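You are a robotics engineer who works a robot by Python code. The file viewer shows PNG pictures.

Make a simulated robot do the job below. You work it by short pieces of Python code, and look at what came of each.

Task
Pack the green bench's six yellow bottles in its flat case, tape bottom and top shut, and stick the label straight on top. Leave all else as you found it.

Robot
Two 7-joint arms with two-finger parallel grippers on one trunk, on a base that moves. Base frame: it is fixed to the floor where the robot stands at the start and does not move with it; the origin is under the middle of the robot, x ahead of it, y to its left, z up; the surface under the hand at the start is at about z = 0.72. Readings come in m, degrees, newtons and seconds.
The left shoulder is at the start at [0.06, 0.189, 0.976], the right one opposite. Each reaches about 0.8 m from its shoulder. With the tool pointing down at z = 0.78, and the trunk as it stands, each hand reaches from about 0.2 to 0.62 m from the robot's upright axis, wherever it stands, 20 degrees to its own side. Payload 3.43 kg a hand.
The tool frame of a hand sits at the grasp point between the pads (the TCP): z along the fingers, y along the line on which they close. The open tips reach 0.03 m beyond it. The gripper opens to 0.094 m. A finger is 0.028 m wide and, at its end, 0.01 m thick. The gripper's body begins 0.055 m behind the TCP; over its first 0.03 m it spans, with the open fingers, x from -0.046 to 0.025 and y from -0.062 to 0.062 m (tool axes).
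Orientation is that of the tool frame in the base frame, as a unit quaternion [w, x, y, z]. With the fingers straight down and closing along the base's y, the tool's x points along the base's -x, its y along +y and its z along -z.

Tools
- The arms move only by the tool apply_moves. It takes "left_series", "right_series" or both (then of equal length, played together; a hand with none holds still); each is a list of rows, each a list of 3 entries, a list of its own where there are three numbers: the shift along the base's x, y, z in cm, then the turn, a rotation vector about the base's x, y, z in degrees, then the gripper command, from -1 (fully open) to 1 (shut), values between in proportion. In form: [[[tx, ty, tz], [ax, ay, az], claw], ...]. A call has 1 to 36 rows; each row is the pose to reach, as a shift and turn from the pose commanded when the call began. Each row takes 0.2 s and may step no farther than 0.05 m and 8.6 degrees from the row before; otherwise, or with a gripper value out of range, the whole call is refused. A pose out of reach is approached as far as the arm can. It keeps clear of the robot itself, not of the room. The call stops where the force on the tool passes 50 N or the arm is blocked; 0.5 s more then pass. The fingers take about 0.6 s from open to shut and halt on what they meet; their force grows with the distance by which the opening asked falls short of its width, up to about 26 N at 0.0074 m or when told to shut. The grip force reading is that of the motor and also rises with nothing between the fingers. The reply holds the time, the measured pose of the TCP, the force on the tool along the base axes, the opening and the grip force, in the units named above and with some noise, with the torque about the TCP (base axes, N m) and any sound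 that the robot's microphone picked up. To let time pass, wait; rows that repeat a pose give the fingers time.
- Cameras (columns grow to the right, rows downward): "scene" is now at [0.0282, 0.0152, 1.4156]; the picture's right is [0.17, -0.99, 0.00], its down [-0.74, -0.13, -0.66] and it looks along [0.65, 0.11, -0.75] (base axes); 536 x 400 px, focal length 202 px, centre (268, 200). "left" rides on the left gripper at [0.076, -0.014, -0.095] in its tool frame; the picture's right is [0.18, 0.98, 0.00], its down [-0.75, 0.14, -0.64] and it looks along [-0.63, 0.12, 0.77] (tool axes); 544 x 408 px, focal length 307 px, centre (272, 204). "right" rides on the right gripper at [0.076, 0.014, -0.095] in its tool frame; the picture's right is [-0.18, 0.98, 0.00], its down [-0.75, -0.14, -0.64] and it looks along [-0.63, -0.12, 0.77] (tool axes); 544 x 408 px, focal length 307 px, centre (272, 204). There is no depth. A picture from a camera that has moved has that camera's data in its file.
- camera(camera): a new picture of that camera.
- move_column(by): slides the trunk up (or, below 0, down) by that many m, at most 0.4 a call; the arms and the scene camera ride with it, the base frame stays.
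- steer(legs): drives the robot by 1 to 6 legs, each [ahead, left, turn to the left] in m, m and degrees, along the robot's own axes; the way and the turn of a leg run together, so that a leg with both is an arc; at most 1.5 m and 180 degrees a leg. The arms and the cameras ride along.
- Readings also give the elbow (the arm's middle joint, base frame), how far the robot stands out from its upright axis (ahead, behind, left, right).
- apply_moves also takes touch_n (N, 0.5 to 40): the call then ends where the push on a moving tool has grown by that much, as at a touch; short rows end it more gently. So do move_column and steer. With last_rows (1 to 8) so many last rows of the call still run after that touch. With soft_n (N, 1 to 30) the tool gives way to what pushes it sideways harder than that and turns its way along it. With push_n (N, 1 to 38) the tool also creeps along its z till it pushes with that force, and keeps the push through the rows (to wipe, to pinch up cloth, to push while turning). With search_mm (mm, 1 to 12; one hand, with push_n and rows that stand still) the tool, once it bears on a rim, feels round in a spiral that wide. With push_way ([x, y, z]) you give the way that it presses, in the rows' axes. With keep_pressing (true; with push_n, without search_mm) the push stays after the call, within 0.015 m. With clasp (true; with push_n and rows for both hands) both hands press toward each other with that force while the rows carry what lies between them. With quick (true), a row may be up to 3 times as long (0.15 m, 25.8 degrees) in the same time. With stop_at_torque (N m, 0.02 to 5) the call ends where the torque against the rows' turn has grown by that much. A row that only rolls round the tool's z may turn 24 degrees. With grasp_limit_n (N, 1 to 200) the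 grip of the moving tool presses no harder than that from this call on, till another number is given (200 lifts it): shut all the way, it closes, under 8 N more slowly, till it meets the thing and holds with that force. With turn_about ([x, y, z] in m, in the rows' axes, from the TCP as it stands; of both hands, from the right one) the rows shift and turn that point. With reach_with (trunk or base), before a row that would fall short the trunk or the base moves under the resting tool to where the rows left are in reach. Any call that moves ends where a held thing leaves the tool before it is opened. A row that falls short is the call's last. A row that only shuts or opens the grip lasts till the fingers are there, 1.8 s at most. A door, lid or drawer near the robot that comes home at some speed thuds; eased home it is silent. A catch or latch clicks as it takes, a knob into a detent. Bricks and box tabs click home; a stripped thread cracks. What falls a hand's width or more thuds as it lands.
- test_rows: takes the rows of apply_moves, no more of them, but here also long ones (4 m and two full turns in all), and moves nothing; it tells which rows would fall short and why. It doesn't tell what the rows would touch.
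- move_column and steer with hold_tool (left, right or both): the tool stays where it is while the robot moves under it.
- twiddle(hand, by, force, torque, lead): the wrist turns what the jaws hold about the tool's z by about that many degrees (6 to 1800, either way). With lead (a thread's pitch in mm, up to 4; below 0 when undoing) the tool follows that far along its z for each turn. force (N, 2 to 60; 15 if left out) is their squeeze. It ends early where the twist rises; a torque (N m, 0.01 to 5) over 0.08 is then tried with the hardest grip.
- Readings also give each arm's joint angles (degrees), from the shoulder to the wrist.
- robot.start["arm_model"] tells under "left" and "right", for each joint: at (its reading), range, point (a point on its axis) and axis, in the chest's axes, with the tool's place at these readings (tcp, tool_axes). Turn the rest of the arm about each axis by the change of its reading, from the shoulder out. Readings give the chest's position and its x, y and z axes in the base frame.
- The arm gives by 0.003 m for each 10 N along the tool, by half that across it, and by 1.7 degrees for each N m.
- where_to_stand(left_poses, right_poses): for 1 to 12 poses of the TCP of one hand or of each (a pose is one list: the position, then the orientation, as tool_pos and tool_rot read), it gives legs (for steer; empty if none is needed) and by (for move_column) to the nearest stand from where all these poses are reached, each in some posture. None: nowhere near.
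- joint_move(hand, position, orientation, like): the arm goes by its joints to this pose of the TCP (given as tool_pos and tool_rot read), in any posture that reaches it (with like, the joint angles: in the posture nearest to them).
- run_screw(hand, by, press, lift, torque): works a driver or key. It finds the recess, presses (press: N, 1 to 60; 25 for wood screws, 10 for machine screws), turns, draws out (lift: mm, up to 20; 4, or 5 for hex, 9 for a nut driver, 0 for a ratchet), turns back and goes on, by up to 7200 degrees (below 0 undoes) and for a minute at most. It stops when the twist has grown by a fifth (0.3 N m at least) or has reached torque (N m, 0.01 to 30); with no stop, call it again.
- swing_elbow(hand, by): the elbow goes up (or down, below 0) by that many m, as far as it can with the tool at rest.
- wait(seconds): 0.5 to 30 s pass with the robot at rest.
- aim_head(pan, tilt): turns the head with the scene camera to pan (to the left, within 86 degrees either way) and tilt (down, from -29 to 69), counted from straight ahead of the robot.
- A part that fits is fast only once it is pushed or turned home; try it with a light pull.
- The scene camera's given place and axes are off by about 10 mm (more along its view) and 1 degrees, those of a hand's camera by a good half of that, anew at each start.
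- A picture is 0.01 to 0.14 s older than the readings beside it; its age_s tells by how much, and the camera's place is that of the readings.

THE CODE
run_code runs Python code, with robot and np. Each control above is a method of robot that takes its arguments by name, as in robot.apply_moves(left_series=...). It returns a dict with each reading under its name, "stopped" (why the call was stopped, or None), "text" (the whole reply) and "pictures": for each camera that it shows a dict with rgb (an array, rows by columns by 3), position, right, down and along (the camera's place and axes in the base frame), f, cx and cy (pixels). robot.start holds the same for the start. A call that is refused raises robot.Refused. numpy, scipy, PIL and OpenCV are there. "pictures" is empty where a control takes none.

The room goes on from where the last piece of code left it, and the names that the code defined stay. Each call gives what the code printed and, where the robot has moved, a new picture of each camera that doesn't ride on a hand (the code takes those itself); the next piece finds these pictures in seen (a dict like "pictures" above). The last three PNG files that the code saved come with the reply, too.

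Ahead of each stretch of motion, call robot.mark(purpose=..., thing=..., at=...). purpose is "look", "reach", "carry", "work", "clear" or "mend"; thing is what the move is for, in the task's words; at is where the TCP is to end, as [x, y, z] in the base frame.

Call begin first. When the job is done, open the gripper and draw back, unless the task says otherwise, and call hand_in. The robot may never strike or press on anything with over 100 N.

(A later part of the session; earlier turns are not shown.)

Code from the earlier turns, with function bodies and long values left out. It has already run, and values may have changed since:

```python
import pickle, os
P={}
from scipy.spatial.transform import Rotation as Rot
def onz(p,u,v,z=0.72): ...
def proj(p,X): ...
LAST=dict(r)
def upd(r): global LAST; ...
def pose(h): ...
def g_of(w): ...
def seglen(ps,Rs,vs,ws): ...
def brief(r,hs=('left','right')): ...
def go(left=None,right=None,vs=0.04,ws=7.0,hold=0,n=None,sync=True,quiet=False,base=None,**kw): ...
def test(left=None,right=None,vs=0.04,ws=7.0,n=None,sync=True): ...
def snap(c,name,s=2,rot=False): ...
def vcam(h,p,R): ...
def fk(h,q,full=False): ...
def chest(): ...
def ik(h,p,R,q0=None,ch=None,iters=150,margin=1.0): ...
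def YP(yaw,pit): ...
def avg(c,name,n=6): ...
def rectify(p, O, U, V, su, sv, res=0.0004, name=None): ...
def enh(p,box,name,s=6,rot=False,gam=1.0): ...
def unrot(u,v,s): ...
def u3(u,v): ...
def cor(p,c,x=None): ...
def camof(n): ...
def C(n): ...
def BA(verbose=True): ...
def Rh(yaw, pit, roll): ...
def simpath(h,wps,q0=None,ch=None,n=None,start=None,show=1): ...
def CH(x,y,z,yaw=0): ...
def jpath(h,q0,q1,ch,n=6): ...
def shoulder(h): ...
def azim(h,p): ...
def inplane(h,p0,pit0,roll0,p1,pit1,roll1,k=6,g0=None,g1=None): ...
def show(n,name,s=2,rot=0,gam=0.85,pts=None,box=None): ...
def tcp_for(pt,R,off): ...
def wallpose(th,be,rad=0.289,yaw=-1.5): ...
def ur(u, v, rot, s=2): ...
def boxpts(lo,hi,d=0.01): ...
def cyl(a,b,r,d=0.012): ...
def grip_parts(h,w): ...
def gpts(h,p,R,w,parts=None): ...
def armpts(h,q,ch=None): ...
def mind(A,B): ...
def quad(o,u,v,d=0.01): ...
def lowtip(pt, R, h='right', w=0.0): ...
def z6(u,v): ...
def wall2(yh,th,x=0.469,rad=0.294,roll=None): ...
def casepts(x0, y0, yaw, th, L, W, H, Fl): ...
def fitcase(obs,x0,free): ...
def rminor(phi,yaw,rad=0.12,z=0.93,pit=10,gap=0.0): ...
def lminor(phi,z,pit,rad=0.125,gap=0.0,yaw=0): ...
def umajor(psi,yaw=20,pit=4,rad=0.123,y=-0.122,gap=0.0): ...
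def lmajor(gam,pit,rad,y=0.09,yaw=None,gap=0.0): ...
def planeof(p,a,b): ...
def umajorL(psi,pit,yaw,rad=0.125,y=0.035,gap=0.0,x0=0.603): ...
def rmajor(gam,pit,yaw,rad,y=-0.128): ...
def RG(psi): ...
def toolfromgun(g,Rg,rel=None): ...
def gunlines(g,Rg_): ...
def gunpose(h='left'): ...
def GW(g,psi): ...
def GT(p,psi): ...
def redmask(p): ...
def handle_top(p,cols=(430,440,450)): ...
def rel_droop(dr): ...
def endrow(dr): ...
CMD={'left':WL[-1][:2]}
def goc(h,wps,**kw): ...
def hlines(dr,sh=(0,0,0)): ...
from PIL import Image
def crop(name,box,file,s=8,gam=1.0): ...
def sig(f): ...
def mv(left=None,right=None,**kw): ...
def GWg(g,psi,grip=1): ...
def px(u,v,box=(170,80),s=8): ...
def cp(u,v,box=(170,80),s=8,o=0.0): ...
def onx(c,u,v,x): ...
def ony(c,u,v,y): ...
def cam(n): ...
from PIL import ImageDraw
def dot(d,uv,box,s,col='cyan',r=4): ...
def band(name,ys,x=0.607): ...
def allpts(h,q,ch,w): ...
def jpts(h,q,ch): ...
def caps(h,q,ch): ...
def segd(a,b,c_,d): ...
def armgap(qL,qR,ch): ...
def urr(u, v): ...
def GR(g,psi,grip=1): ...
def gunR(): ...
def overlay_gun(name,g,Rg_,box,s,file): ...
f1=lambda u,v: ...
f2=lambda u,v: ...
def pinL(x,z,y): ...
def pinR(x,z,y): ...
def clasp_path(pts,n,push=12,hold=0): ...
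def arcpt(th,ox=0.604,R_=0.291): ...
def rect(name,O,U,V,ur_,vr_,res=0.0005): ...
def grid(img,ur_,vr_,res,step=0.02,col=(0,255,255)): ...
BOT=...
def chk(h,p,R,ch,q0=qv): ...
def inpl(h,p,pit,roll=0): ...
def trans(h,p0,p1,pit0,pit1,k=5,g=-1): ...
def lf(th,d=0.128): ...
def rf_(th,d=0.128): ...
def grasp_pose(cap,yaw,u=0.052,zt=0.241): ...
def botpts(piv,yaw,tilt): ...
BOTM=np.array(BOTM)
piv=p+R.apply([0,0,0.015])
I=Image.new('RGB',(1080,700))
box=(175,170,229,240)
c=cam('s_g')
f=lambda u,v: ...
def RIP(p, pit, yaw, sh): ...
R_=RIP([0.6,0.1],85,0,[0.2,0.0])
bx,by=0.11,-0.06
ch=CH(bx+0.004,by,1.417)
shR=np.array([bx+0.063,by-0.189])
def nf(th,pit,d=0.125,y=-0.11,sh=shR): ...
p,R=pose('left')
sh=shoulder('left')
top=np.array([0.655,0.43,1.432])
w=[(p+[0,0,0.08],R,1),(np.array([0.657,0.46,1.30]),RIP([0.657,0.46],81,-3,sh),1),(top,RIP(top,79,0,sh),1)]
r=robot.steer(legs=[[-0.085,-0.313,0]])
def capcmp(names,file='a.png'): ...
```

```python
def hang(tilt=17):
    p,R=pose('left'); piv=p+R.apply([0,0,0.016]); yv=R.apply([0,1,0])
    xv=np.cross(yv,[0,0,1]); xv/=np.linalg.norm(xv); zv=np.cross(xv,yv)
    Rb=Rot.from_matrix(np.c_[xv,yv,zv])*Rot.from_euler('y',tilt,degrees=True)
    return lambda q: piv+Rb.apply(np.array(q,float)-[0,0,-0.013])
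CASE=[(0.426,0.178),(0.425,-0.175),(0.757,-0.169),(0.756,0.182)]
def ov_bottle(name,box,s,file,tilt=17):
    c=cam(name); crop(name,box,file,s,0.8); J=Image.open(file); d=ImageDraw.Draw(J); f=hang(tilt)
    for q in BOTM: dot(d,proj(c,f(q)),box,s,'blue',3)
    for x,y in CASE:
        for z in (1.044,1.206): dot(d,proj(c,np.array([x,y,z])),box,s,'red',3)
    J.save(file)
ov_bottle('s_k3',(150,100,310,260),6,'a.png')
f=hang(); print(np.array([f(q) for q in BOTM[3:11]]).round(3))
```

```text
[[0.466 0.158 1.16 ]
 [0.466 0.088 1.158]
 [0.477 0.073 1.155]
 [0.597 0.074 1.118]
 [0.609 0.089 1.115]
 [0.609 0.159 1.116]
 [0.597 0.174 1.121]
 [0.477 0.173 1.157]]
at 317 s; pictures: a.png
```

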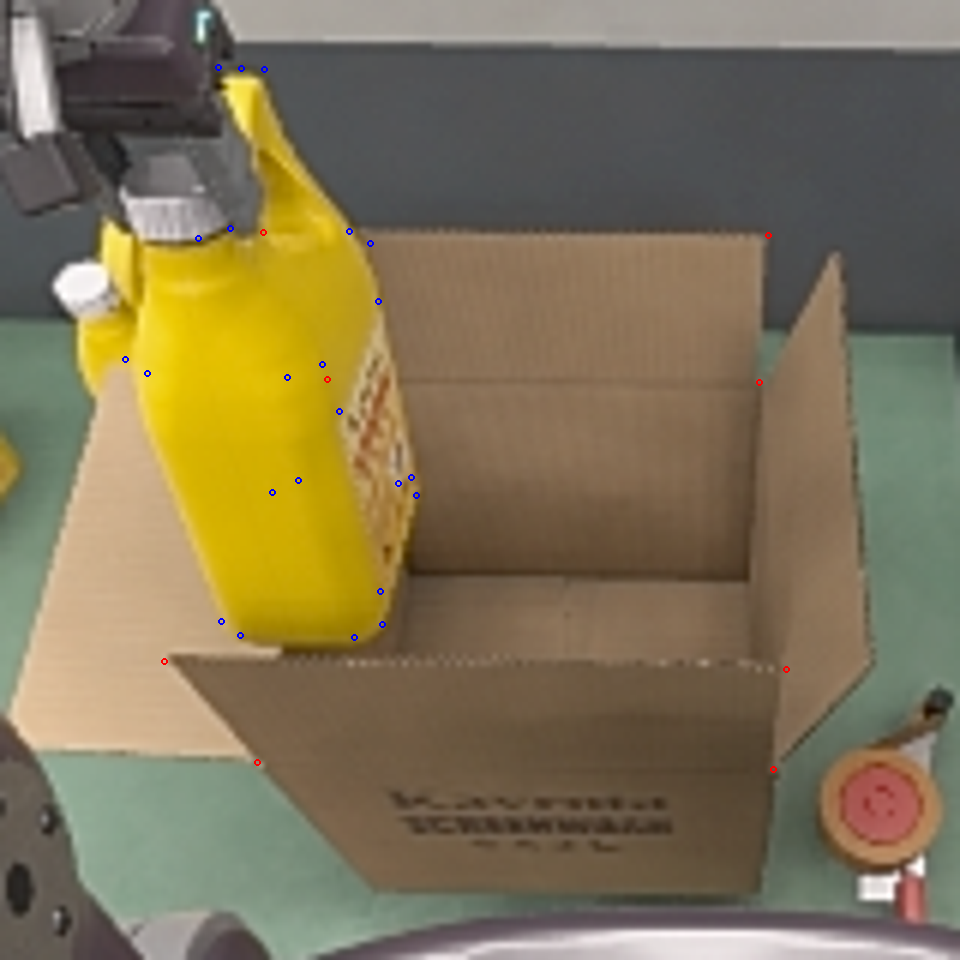

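```python
shL=shoulder('left')[:2]; shR=shoulder('right')[:2]
def LP(x,y,z,pit,g=1,yaw=0): return (np.array([x,y,z]),RIP([x,y],pit,yaw,shoulder('left')),g)
def nf(th,pit,d=0.125,y=-0.11):
    a=np.radians(th); tip=np.array([0.428-d*np.sin(a)+0.010*np.cos(min(a,np.pi/2)),y,1.044+d*np.cos(a)])
    R=RIP(tip,pit,0,shoulder('right')); return (tip-R.apply([0,0,0.03]),R,g_of(0.04))
wl=[LP(0.570,0.108,1.36,82),LP(0.568,0.110,1.20,87),LP(0.565,0.116,1.12,88),LP(0.554,0.119,1.065,88)]
p0,R0,g0=nf(-6,88)
wr=[(np.array([0.49,-0.22,1.285]),R0,g0),(p0+[0,0,0.06],R0,g0)]
test(left=wl,right=wr)
r=mv(left=wl,right=wr,vs=0.03)
r=mv(left=[LP(0.5535,0.119,1.035,88)],vs=0.01,touch_n=10)
avg('scene','s_k3',2); ov_bottle('s_k3',(150,100,310,260),6,'a.png',18); avg('right','r_k',1); show('r_k','b.png',rot=180)
```

```text
10 rows: every row is in reach
t 320.9 stopped: None
left pos [0.5521 0.1214 1.0633] z [ 0.04   0.01  -0.999] y [-0.004  1.     0.01 ] F [-0.1, -0.2, -30.6] T [-0.06, -0.06, 0.0] w 0.0443 gf 21.9 q [9.2, 45.3, 33.3, 88.4, -1.4, 10.5, -7.8]
right pos [ 0.4462 -0.1112  1.2581] z [ 0.026  0.022 -0.999] y [-0.     1.     0.022] F [-0.1, -0.5, 0.8] T [0.0, 0.02, 0.01] w 0.0398 gf 0.1 q [-37.5, 12.5, 25.4, 110.3, 0.3, 29.6, 37.3]
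  | left joints allow a turn about the tool's z of: [160.0, -180.0]
  | right joints allow a turn about the tool's z of: [130.0, -210.0]
  | robot x, y, heading: [0.1155, -0.1323, 0.1]
  | chest position: [0.1193, -0.128, 1.4164]
t 322.1 stopped: stopped in row 2 (left hand): the force on the tool changed by as much as was asked; the commanded pose now lies on the row's line, as far along as the tool got
left pos [0.5521 0.1214 1.058 ] z [ 0.036  0.01  -0.999] y [-0.004  1.     0.01 ] F [0.0, 0.2, -26.7] T [-0.09, 0.02, -0.03] w 0.0443 gf 21.6 q [9.2, 46.5, 33.3, 87.5, -1.2, 10.4, -7.9]
  | left joints allow a turn about the tool's z of: [160.0, -180.0]
  | robot x, y, heading: [0.1155, -0.1323, 0.1]
  | chest position: [0.1194, -0.128, 1.4164]
  | stopped in row 2 (left hand): the force on the tool changed by as much as was asked; the commanded pose now lies on the row's line, as far along as the tool got
at 322 s; pictures: scene, a.png, b.png
```

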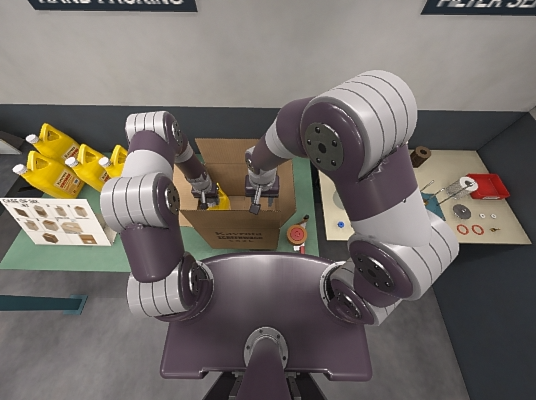

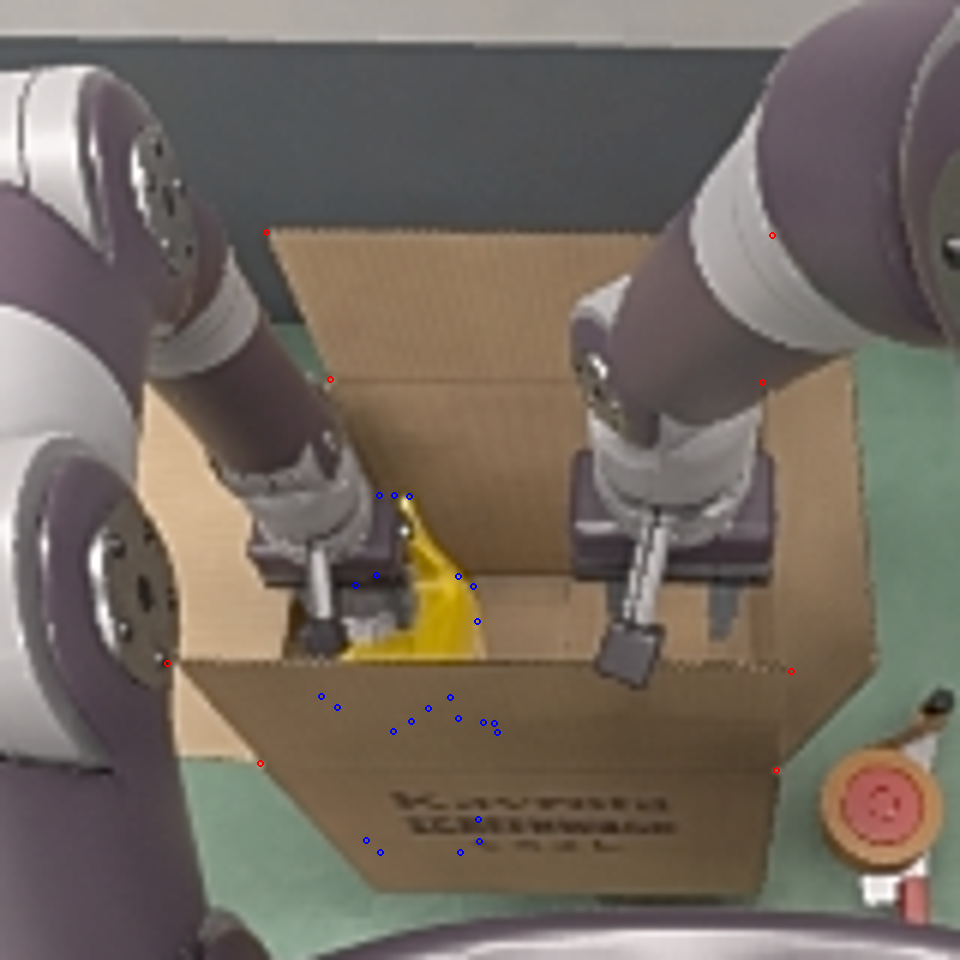

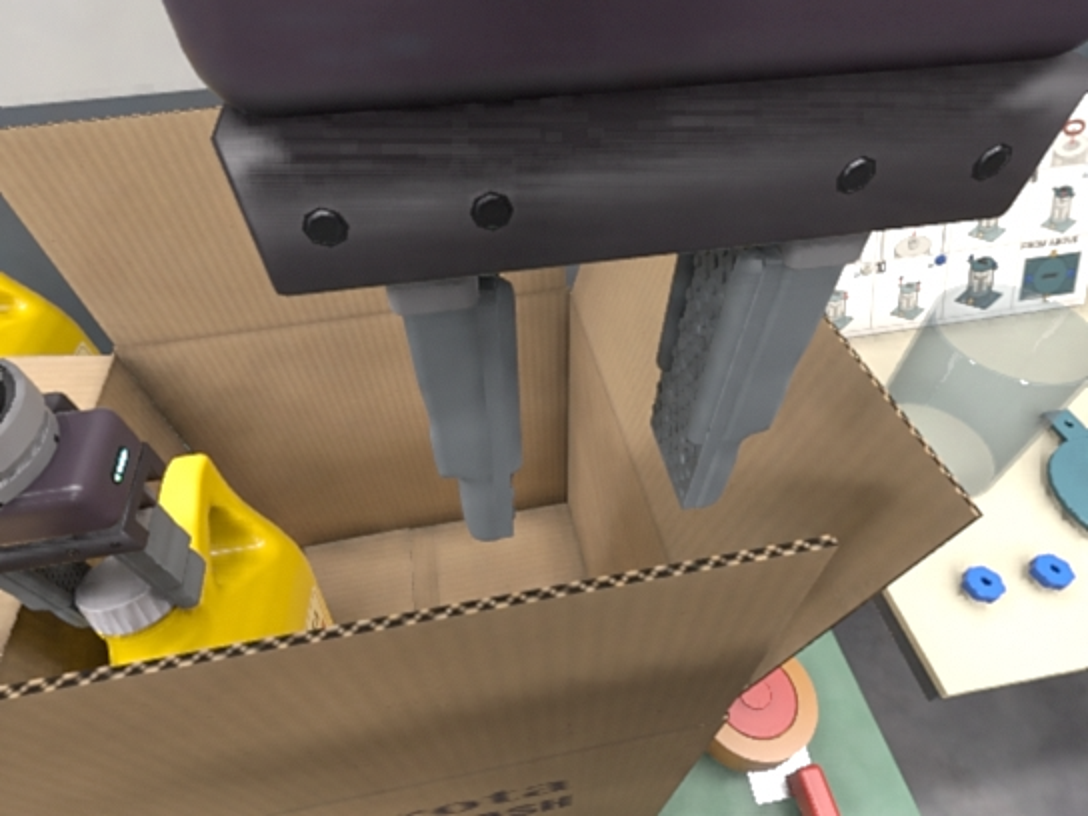

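```python
p,R=pose('left'); CMD.pop('left',None)
wl=[(p+[0,0,-0.004],R,1)]
wr=[nf(-6,88),nf(8,88),nf(30,90),nf(50,93),nf(70,96),nf(90,99),nf(108,99),nf(124,98)]
test(left=wl,right=wr)
robot.mark(purpose='work',thing='near top flap',at=list(wr[-1][0]))
r=mv(left=wl,right=[wr[0]],vs=0.03,quiet=True)
r=mv(right=wr[1:],vs=0.03); brief(r,('left',))
avg('scene','s_k3',2); crop('s_k3',(150,100,310,280),'a.png',6,0.8)
```

```text
9 rows: right hand would fall short: row 4, 5, 6, 7, 8, 9 (row 4: the arm would meet the robot's body; short by 0.02 m and 1.0 degrees; another posture of the arm reaches the last pose; with reach_with the robot looks for a place from which the rows are in reach)
t 324.7 stopped: None
right pos [ 0.3834 -0.1109  1.187 ] z [ 0.012  0.004 -1.   ] y [0.002 1.    0.004] F [1.1, 0.6, 1.1] T [0.03, -0.06, -0.01] w 0.0398 gf 0.1 q [-45.4, 15.9, 34.1, 115.2, -1.4, 13.9, 46.9]
  | right hand out of reach, approached as far as the arm can: row 3 (row 3: the arm would meet the robot's body; short by 0.011 m and 0.0 degrees)
  | right joints allow a turn about the tool's z of: [120.0, -210.0]
  | robot x, y, heading: [0.1155, -0.1323, 0.1]
  | chest position: [0.1172, -0.1302, 1.4176]
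t 324.7 stopped: None
left pos [0.55   0.1193 1.0576] z [ 0.034  0.004 -0.999] y [-0.     1.     0.004] F [-2.5, -1.7, -14.5] T [-0.23, 0.21, -0.02] w 0.0443 gf 21.7 q [9.3, 46.8, 33.2, 87.3, 0.3, 10.7, -9.5]
  | right hand out of reach, approached as far as the arm can: row 3 (row 3: the arm would meet the robot's body; short by 0.011 m and 0.0 degrees)
  | right joints allow a turn about the tool's z of: [120.0, -210.0]
  | robot x, y, heading: [0.1155, -0.1323, 0.1]
  | chest position: [0.1172, -0.1302, 1.4176]
at 325 s; pictures: scene, a.png
```

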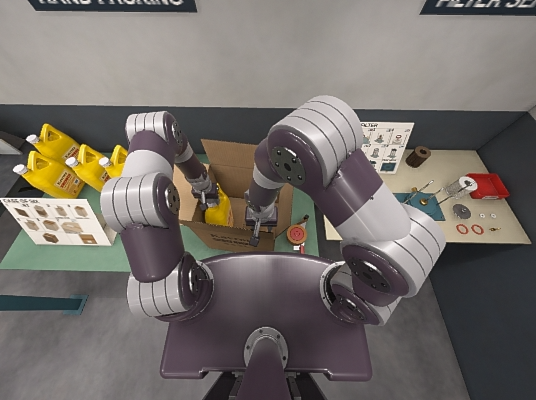

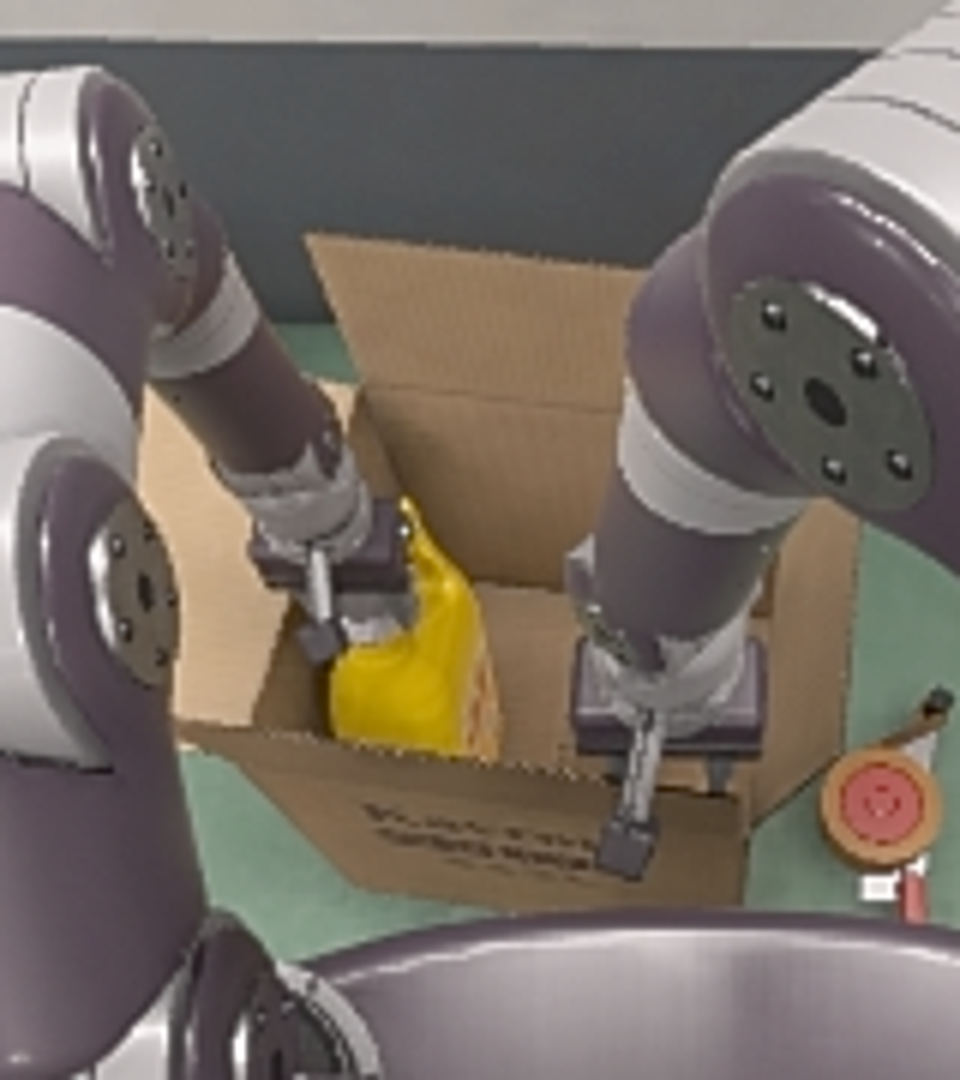

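```python
avg('scene','s_k3',6); c=cam('s_k3'); f=lambda u,v:(150+u/6,100+v/6)
print('far flap top',onz(c,*f(305,234),1.206),onz(c,*f(640,268),1.206))
print('far crease',onz(c,*f(362,388),1.044),onz(c,*f(620,412),1.044))
print('near bottom',onz(c,*f(357,885),0.7203),'near crease R',onz(c,*f(748,838),1.044),'near crease L',onz(c,*f(240,762),1.044))
avg('right','r_k',2); show('r_k','b.png',rot=180); avg('left','l_k',2); show('l_k','c.png',rot=180)
```

```text
far flap top [0.7542 0.1545 1.206 ] [ 0.7253 -0.0796  1.206 ]
far crease [0.7472 0.1544 1.044 ] [ 0.7254 -0.0557  1.044 ]
near bottom [0.4276 0.1936 0.7203] near crease R [ 0.376  -0.1564  1.044 ] near crease L [0.4258 0.1915 1.044 ]
at 325 s; pictures: b.png, c.png
```

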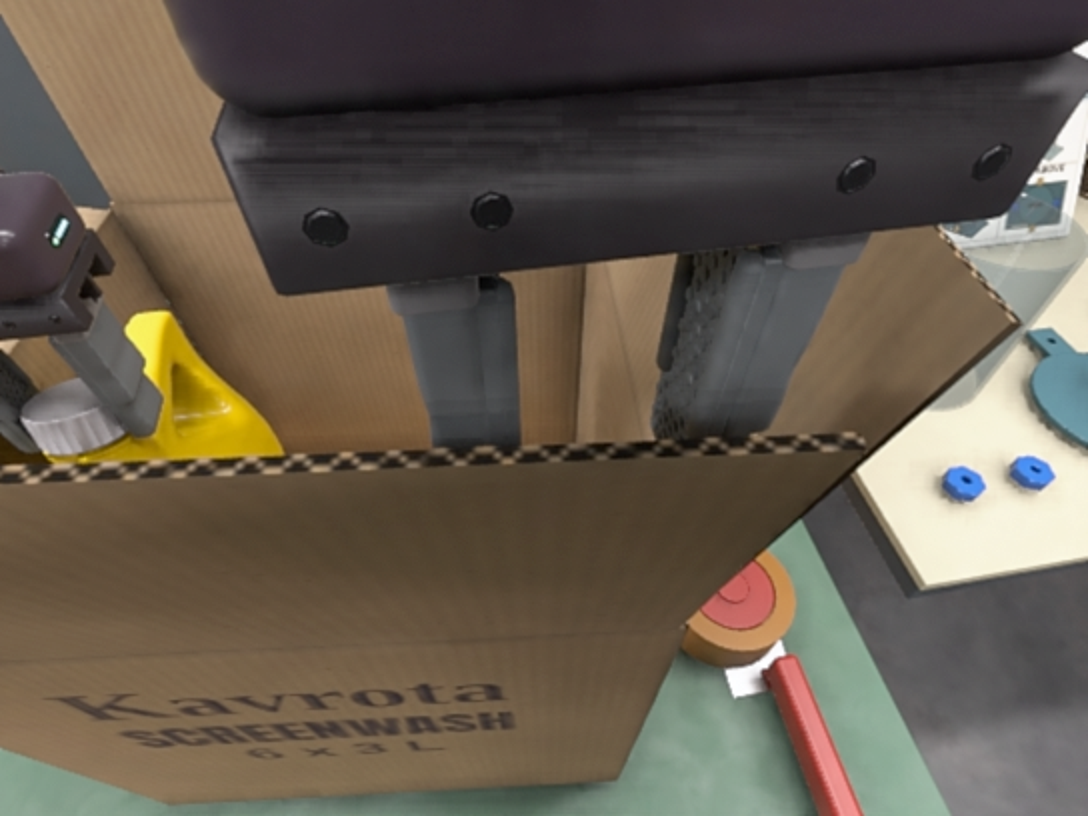

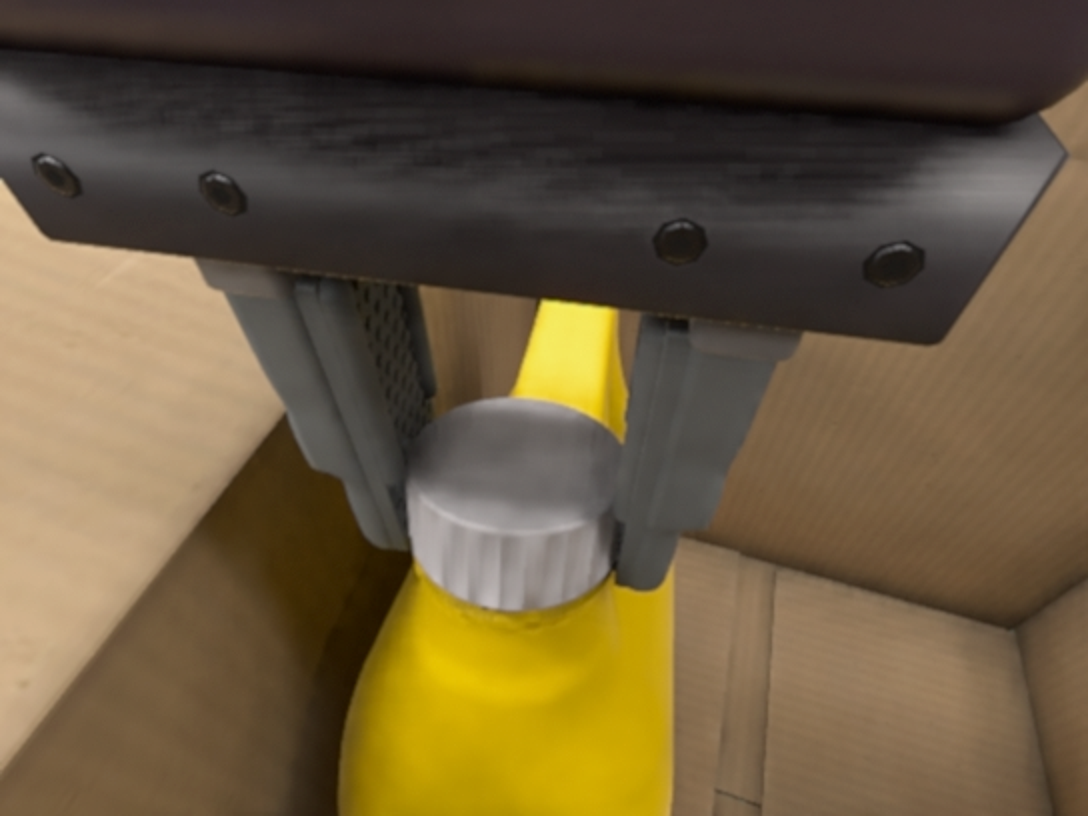

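```python
CMD.clear()
```

```text
at 325 s; pictures: none, as the robot has not moved
```

```python
avg('scene','s200'); avg('left','l200'); avg('right','r200')
show('s200','a.png',2); show('l200','b.png',2); show('r200','c.png',2)
brief(LAST)
print(chest())
```

```text
t 324.7 stopped: None
left pos [0.55   0.1193 1.0576] z [ 0.034  0.004 -0.999] y [-0.     1.     0.004] F [-2.5, -1.7, -14.5] T [-0.23, 0.21, -0.02] w 0.0443 gf 21.7 q [9.3, 46.8, 33.2, 87.3, 0.3, 10.7, -9.5]
right pos [ 0.3834 -0.1109  1.187 ] z [ 0.012  0.004 -1.   ] y [0.002 1.    0.004] F [1.1, 0.6, 1.1] T [0.03, -0.06, -0.01] w 0.0398 gf 0.1 q [-45.4, 15.9, 34.1, 115.2, -1.4, 13.9, 46.9]
  | right hand out of reach, approached as far as the arm can: row 3 (row 3: the arm would meet the robot's body; short by 0.011 m and 0.0 degrees)
  | right joints allow a turn about the tool's z of: [120.0, -210.0]
  | robot x, y, heading: [0.1155, -0.1323, 0.1]
  | chest position: [0.1172, -0.1302, 1.4176]
(array([ 0.1172, -0.1302,  1.4176]), array([[ 1.    ,  0.0004,  0.0021],
       [-0.0004,  1.    ,  0.0011],
       [-0.0021, -0.0011,  1.    ]]))
at 325 s; pictures: a.png, b.png, c.png
```

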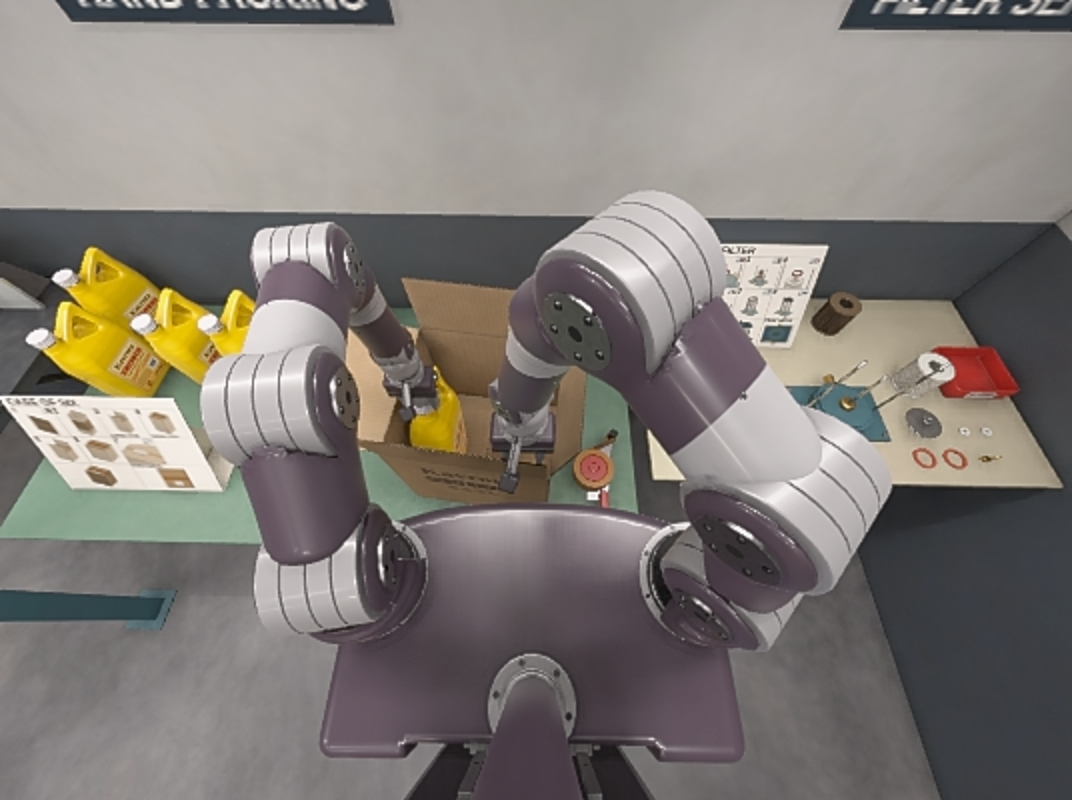

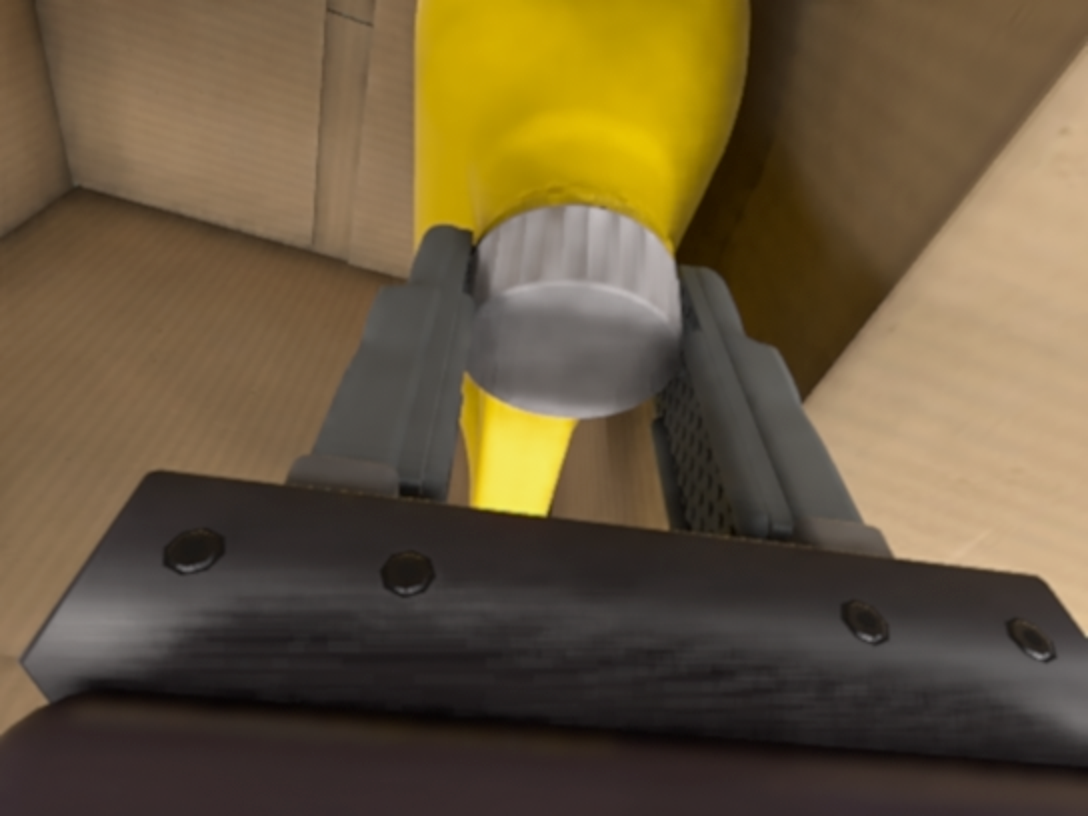

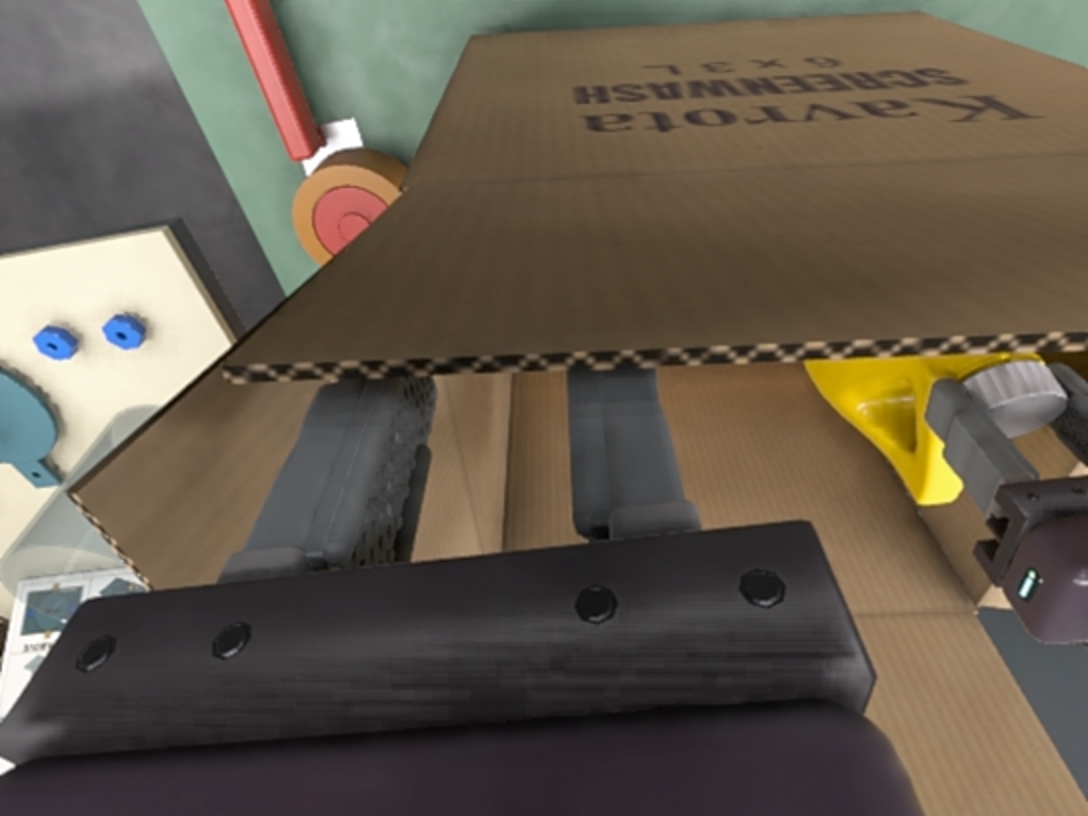

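```python
c=cam('r200')
print('near bottom R',onz(c,470/2,37/2,0.722),'L',onz(c,920/2,13/2,0.722))
print('hinge R',onz(c,405/2,188/2,1.044),'hinge mid',onz(c,1085/2,153/2,1.044))
print('flap tip R',onz(c,225/2,375/2,1.205),'mid',onz(c,1085/2,340/2,1.205))
print('far-left rim',onz(c,975/2,610/2,1.044),'far rim',onz(c,860/2,615/2,1.044))
crop('s200',(160,125,320,265),'a.png',7,0.8)
c=cam('l200')
print('floor near-right',onz(c,75/2,187/2,0.73),'floor right wall',onz(c,410/2,278/2,0.73),onz(c,0,238/2,0.73))
```

```text
near bottom R [ 0.3798 -0.1562  0.722 ] L [0.428  0.1953 0.722 ]
hinge R [ 0.3797 -0.1549  1.044 ] hinge mid [0.4148 0.1082 1.044 ]
flap tip R [ 0.3511 -0.1491  1.205 ] mid [ 0.3704 -0.0087  1.205 ]
far-left rim [0.7534 0.1538 1.044 ] far rim [0.7441 0.0716 1.044 ]
floor near-right [ 0.7025 -0.1908  0.73  ] floor right wall [0.7322 0.0415 0.73  ] [ 0.7538 -0.2577  0.73  ]
at 325 s; pictures: a.png
```

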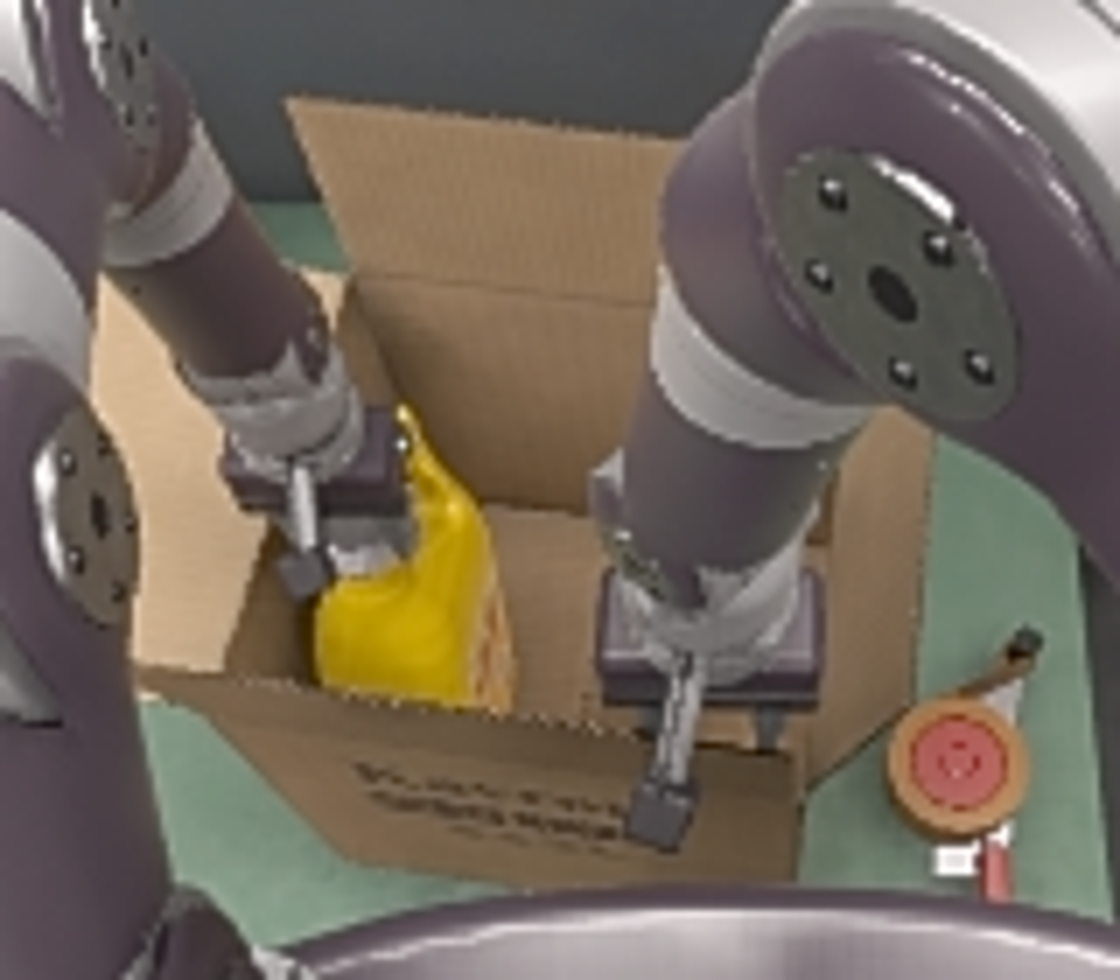

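```python
CO=np.array([0.404,0.0195]); CY=-7.8
def CW(X,Y,z):
    a=np.radians(CY); return np.array([CO[0]+X*np.cos(a)-Y*np.sin(a),CO[1]+X*np.sin(a)+Y*np.cos(a),z])
def WC(p):
    a=np.radians(CY); d=np.array(p[:2])-CO; return np.array([d[0]*np.cos(a)+d[1]*np.sin(a),-d[0]*np.sin(a)+d[1]*np.cos(a),p[2]])
print(BOTM); print(BOT)
def nf2(th,pit,sh,d=0.125,Y=0.0,w=0.085):
    a=np.radians(th); tip=CW(0.002-d*np.sin(a)+0.016*np.cos(min(a,np.pi/2)),Y,1.044+d*np.cos(a))
    R=RIP(tip,pit,0,sh); return (tip-R.apply([0,0,0.03]),R,g_of(w))
for bx,by in ((0.03,-0.06),(0.03,-0.13),(0.05,-0.09)):
    ch=CH(bx,by,1.4176); sh=ch[0]+np.array([0.059,-0.189,0])
    pL,RL=pose('left'); qL,e,er=ik('left',pL,RL,None,ch); print(bx,by,'L',qL.round(),round(e,4))
    q=None
    for th in (8,40,70,100,124):
        p,R,g=nf2(th,90,sh); q,e,er=ik('right',p,R,q,ch); print('  ',th,p.round(3),q.round(),round(e,4),np.round(armgap(qL,q,ch),3))
```

```text
[[ 0.108  0.     0.   ]
 [ 0.108  0.012  0.   ]
 [ 0.108 -0.012  0.   ]
 [-0.027  0.035 -0.292]
 [-0.027 -0.035 -0.292]
 [-0.015 -0.05  -0.292]
 [ 0.11  -0.05  -0.292]
 [ 0.123 -0.035 -0.292]
 [ 0.123  0.035 -0.292]
 [ 0.11   0.05  -0.292]
 [-0.015  0.05  -0.292]
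 [-0.027  0.035 -0.1  ]
 [-0.027 -0.035 -0.1  ]
 [-0.015 -0.05  -0.1  ]
 [ 0.11  -0.05  -0.1  ]
 [ 0.123 -0.035 -0.1  ]
 [ 0.123  0.035 -0.1  ]
 [ 0.11   0.05  -0.1  ]
 [-0.015  0.05  -0.1  ]
 [-0.006 -0.05  -0.136]
 [ 0.105 -0.05  -0.136]
 [-0.006 -0.05  -0.272]
 [ 0.105 -0.05  -0.272]]
{'A': ((0.668, 0.527), -9), 'B': ((0.89, 0.429), -7), 'C': ((0.789, 0.709), -18), 'D': ((0.79, 0.88), -5), 'E': ((0.738, 1.111), 2), 'F': ((0.942, 1.164), -7)}
0.03 -0.06 L [-1. 59. 23. 70. -1. 26.  2.] 0.0
   8 [0.404 0.019 1.198] [-40.  33.  23.  91.   0.  33.  40.] 0.0001 [-0.001  2.     4.   ]
   40 [0.339 0.028 1.17 ] [-48.  30.  29.  98.   0.  24.  48.] 0.0001 [0.014 1.    3.   ]
   70 [0.295 0.034 1.117] [-54.  35.  33.  98.   0.  14.  54.] 0.0001 [0.001 1.    2.   ]
   100 [0.284 0.036 1.052] [-56.  45.  36.  91.   0.   8.  55.] 0.0001 [-0.002  1.     2.   ]
   124 [0.303 0.033 1.004] [-53.  55.  35.  83.  -0.   7.  53.] 0.0001 [0.015 1.    2.   ]
0.03 -0.13 L [ 8. 60. 23. 69.  0. 26. -8.] 0.0
   8 [0.404 0.019 1.198] [-47.  42.  19.  79.   0.  41.  47.] 0.0001 [-0.016  2.     4.   ]
   40 [0.339 0.028 1.17 ] [-54.  39.  24.  86.   0.  32.  54.] 0.0001 [-0.007  1.     3.   ]
   70 [0.295 0.034 1.117] [-60.  43.  27.  86.   0.  24.  60.] 0.0001 [-0.019  0.     2.   ]
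   100 [0.284 0.036 1.052] [-61.  53.  29.  80.   0.  18.  61.] 0.0001 [-0.015  0.     2.   ]
   124 [0.303 0.033 1.004] [-59.  62.  28.  73.   0.  17.  59.] 0.0001 [0.011 0.    2.   ]
0.05 -0.09 L [ 3. 56. 26. 75. -0. 22. -2.] 0.0
   8 [0.404 0.019 1.198] [-45.  34.  23.  89.   0.  34.  45.] 0.0 [0. 2. 4.]
   40 [0.339 0.028 1.17 ] [-53.  32.  28.  96.   0.  25.  53.] 0.0001 [0.007 1.    3.   ]
   70 [0.295 0.034 1.117] [-59.  37.  32.  95.   0.  16.  59.] 0.0001 [-0.011  0.     2.   ]
   100 [0.284 0.036 1.052] [-61.  47.  34.  89.   0.  10.  61.] 0.0001 [-0.01  0.    2.  ]
   124 [0.303 0.033 1.004] [-58.  56.  34.  81.   0.   9.  58.] 0.0001 [0.008 0.    1.   ]
at 325 s; pictures: none, as the robot has not moved
```

```python
ch=CH(0.03,-0.04,1.4176); sh=ch[0]+np.array([0.059,-0.189,0])
pL,RL=pose('left'); qL,e,er=ik('left',pL,RL,None,ch); q=None
for th,Y in ((8,-0.02),(40,-0.025),(70,-0.035),(100,-0.04),(124,-0.04)):
    p,R,g=nf2(th,90,sh,Y=Y); q,e,er=ik('right',p,R,q,ch); print('  ',th,p.round(3),q.round(),round(e,4),np.round(armgap(qL,q,ch),3))
robot.mark(purpose='mend',thing='near top flap of the case',at=[0.383,-0.111,1.187])
r=upd(robot.steer(legs=[[-0.085,0.09,0]],hold_tool='both')); brief(r); CMD.clear()
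```

```text
8 [ 0.402 -0.     1.198] [-36.  29.  26.  97.   0.  29.  36.] 0.0 [0.022 2.    4.   ]
   40 [0.335 0.004 1.17 ] [-43.  25.  31. 105.   0.  19.  43.] 0.0 [0.039 1.    3.   ]
   70 [ 0.29  -0.     1.117] [-49.  30.  37. 106.   0.   7.  48.] 0.0 [0.028 1.    2.   ]
   100 [ 0.279 -0.004  1.052] [-50.  40.  41.  99.   1.  -1.  49.] 0.0 [0.021 1.    2.   ]
   124 [ 0.298 -0.006  1.004] [-47.  50.  41.  90.  -1.  -2.  48.] 0.0001 [0.031 1.    1.   ]
t 327.6 stopped: None
left pos [0.5504 0.1196 1.0575] z [ 0.036  0.004 -0.999] y [-0.002  1.     0.004] F [-2.2, -2.3, -15.1] T [-0.16, 0.02, -0.05] w 0.0443 gf 21.2 q [-3.8, 58.2, 24.0, 70.5, -1.2, 25.1, 5.0]
right pos [ 0.3838 -0.1105  1.187 ] z [ 0.008  0.006 -1.   ] y [-0.     1.     0.006] F [2.1, -0.4, 0.9] T [0.01, -0.09, -0.04] w 0.0398 gf 0.1 q [-22.0, 18.6, 32.6, 111.0, 0.7, 17.1, 21.4]
  | robot x, y, heading: [0.0268, -0.0407, 0.0]
  | chest position: [0.0336, -0.0396, 1.417]
at 328 s; pictures: scene
```

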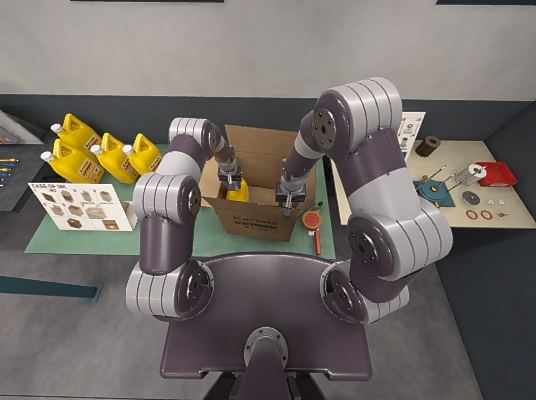

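```python
sh=shoulder('right'); pL,RL=pose('left'); pR,RR=pose('right')
w0=nf2(4,90,sh,Y=-0.02); 
wr=[(pR+[0.010,0.01,0.003],RR,g_of(0.04)),w0]+[nf2(th,90,sh,Y=Y) for th,Y in ((15,-0.02),(28,-0.022),(42,-0.025),(56,-0.03))]
wl=[(pL+[0,0,-0.002],RL,1),(pL+[0,0,-0.004],RL,1)]+[(pL+[0,0,-0.004],RL,1)]*4
r=test(left=wl,right=wr,vs=0.022)
```

```text
11 rows: every row is in reach
at 328 s; pictures: scene
```

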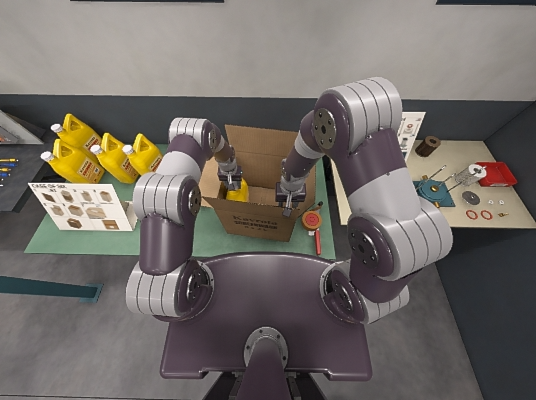

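```python
robot.mark(purpose='work',thing='near top flap of the case',at=list(wr[-1][0].round(3)))
r=mv(left=wl,right=wr,vs=0.02,hold=1)
avg('right','r201',3); avg('scene','s201',3); show('r201','a.png',1.6); crop('s201',(180,105,340,255),'b.png',6,0.8)
```

```text
t 330.5 stopped: None
left pos [0.5496 0.1188 1.0574] z [ 0.036  0.008 -0.999] y [-0.004  1.     0.008] F [-2.3, -0.8, -15.8] T [-0.12, -0.03, -0.01] w 0.0443 gf 21.7 q [-4.0, 57.9, 24.2, 70.8, -1.5, 24.8, 5.4]
right pos [0.3094 0.0045 1.1444] z [ 0.004  0.006 -1.   ] y [0.01  1.    0.006] F [2.0, 1.8, 2.8] T [0.2, -0.09, -0.19] w 0.0856 gf 1.1 q [-47.0, 25.3, 35.5, 106.7, 0.0, 11.9, 47.6]
  | left joints allow a turn about the tool's z of: [170.0, -160.0]
  | right joints allow a turn about the tool's z of: [120.0, -220.0]
  | robot x, y, heading: [0.027, -0.0408, 0.0]
  | chest position: [0.034, -0.0396, 1.4172]
at 331 s; pictures: scene, a.png, b.png
```

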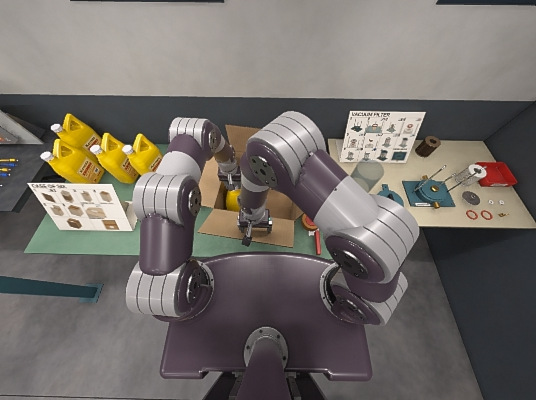

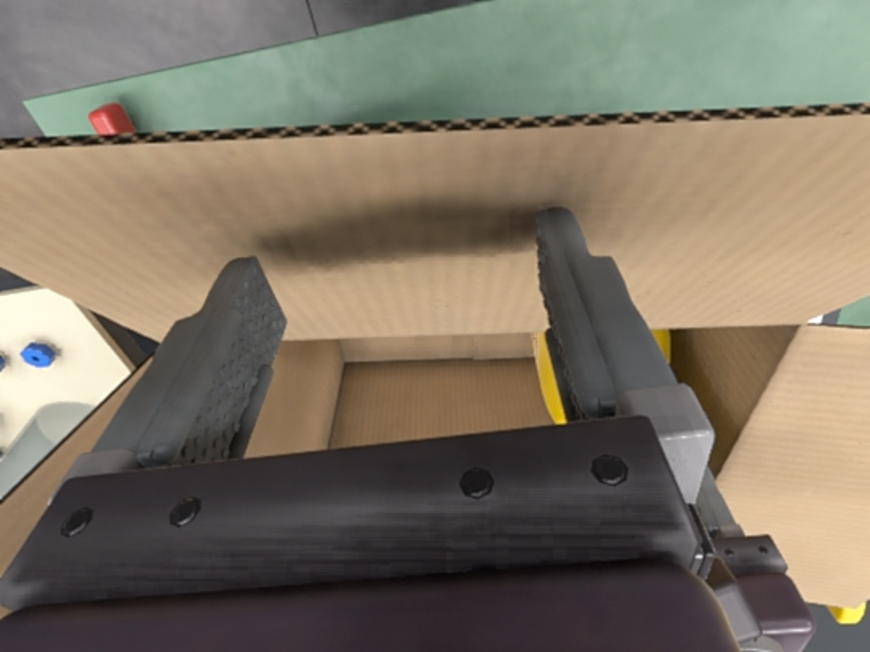

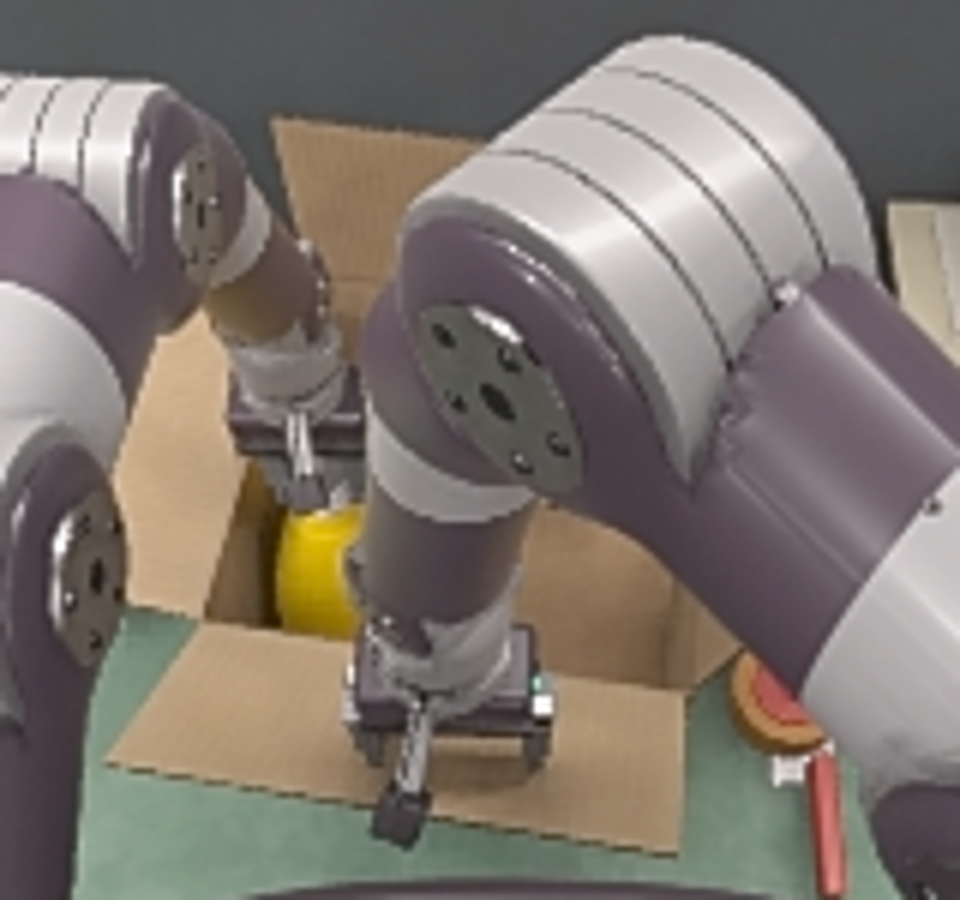

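```python
wr=[nf2(th,90,sh,Y=Y) for th,Y in ((70,-0.033),(85,-0.035),(100,-0.035),(112,-0.035),(126,-0.035))]
r=test(right=wr,vs=0.025)
if 'every row' in r['text']:
    robot.mark(purpose='work',thing='near top flap of the case',at=list(wr[-1][0].round(3)))
    r=mv(right=wr,vs=0.025,hold=1); brief(r,['left'])
    avg('right','r202',3); avg('scene','s202',3); avg('left','l202',3); show('r202','a.png',1.6); crop('s202',(180,105,340,255),'b.png',6,0.8); show('l202','c.png',1.6)
```

```text
7 rows: right hand would fall short: row 2, 3, 4, 5, 6 (row 2: the arm would meet the robot's body; short by 0.021 m and 0.0 degrees; another posture of the arm reaches the last pose; with reach_with the robot looks for a place from which the rows are in reach)
at 331 s; pictures: scene
```

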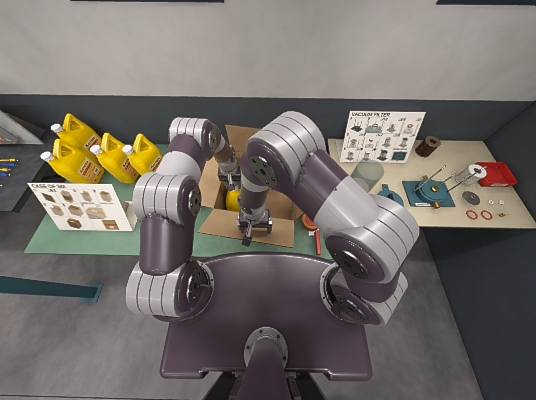

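```python
def nf3(th,pit,d,Y,yaw=0):
    a=np.radians(th); tip=CW(0.002-d*np.sin(a)+0.016*np.cos(min(a,np.pi/2)),Y,1.044+d*np.cos(a))
    R=Rh(yaw,pit,0); return (tip-R.apply([0,0,0.03]),R,g_of(0.085))
for pit,d,Y in ((97,0.125,-0.035),(90,0.105,-0.035),(90,0.125,-0.07),(100,0.115,-0.05)):
    wr=[nf3(th,90+(pit-90)*k,0.125+(d-0.125)*k,-0.03+(Y+0.03)*k) for th,k in ((68,0.7),(85,1),(100,1),(112,1),(126,1))]
    print(pit,d,Y); r=test(right=wr,vs=0.025)
```

```text
97 0.125 -0.035
7 rows: every row is in reach
90 0.105 -0.035
6 rows: every row is in reach
90 0.125 -0.07
7 rows: right hand would fall short: row 2, 3, 4, 5, 6, 7 (row 2: the arm would meet the robot's body; short by 0.023 m and 0.0 degrees; another posture of the arm reaches the last pose; with reach_with the robot looks for a place from which the rows are in reach)
100 0.115 -0.05
6 rows: every row is in reach
at 331 s; pictures: scene
```

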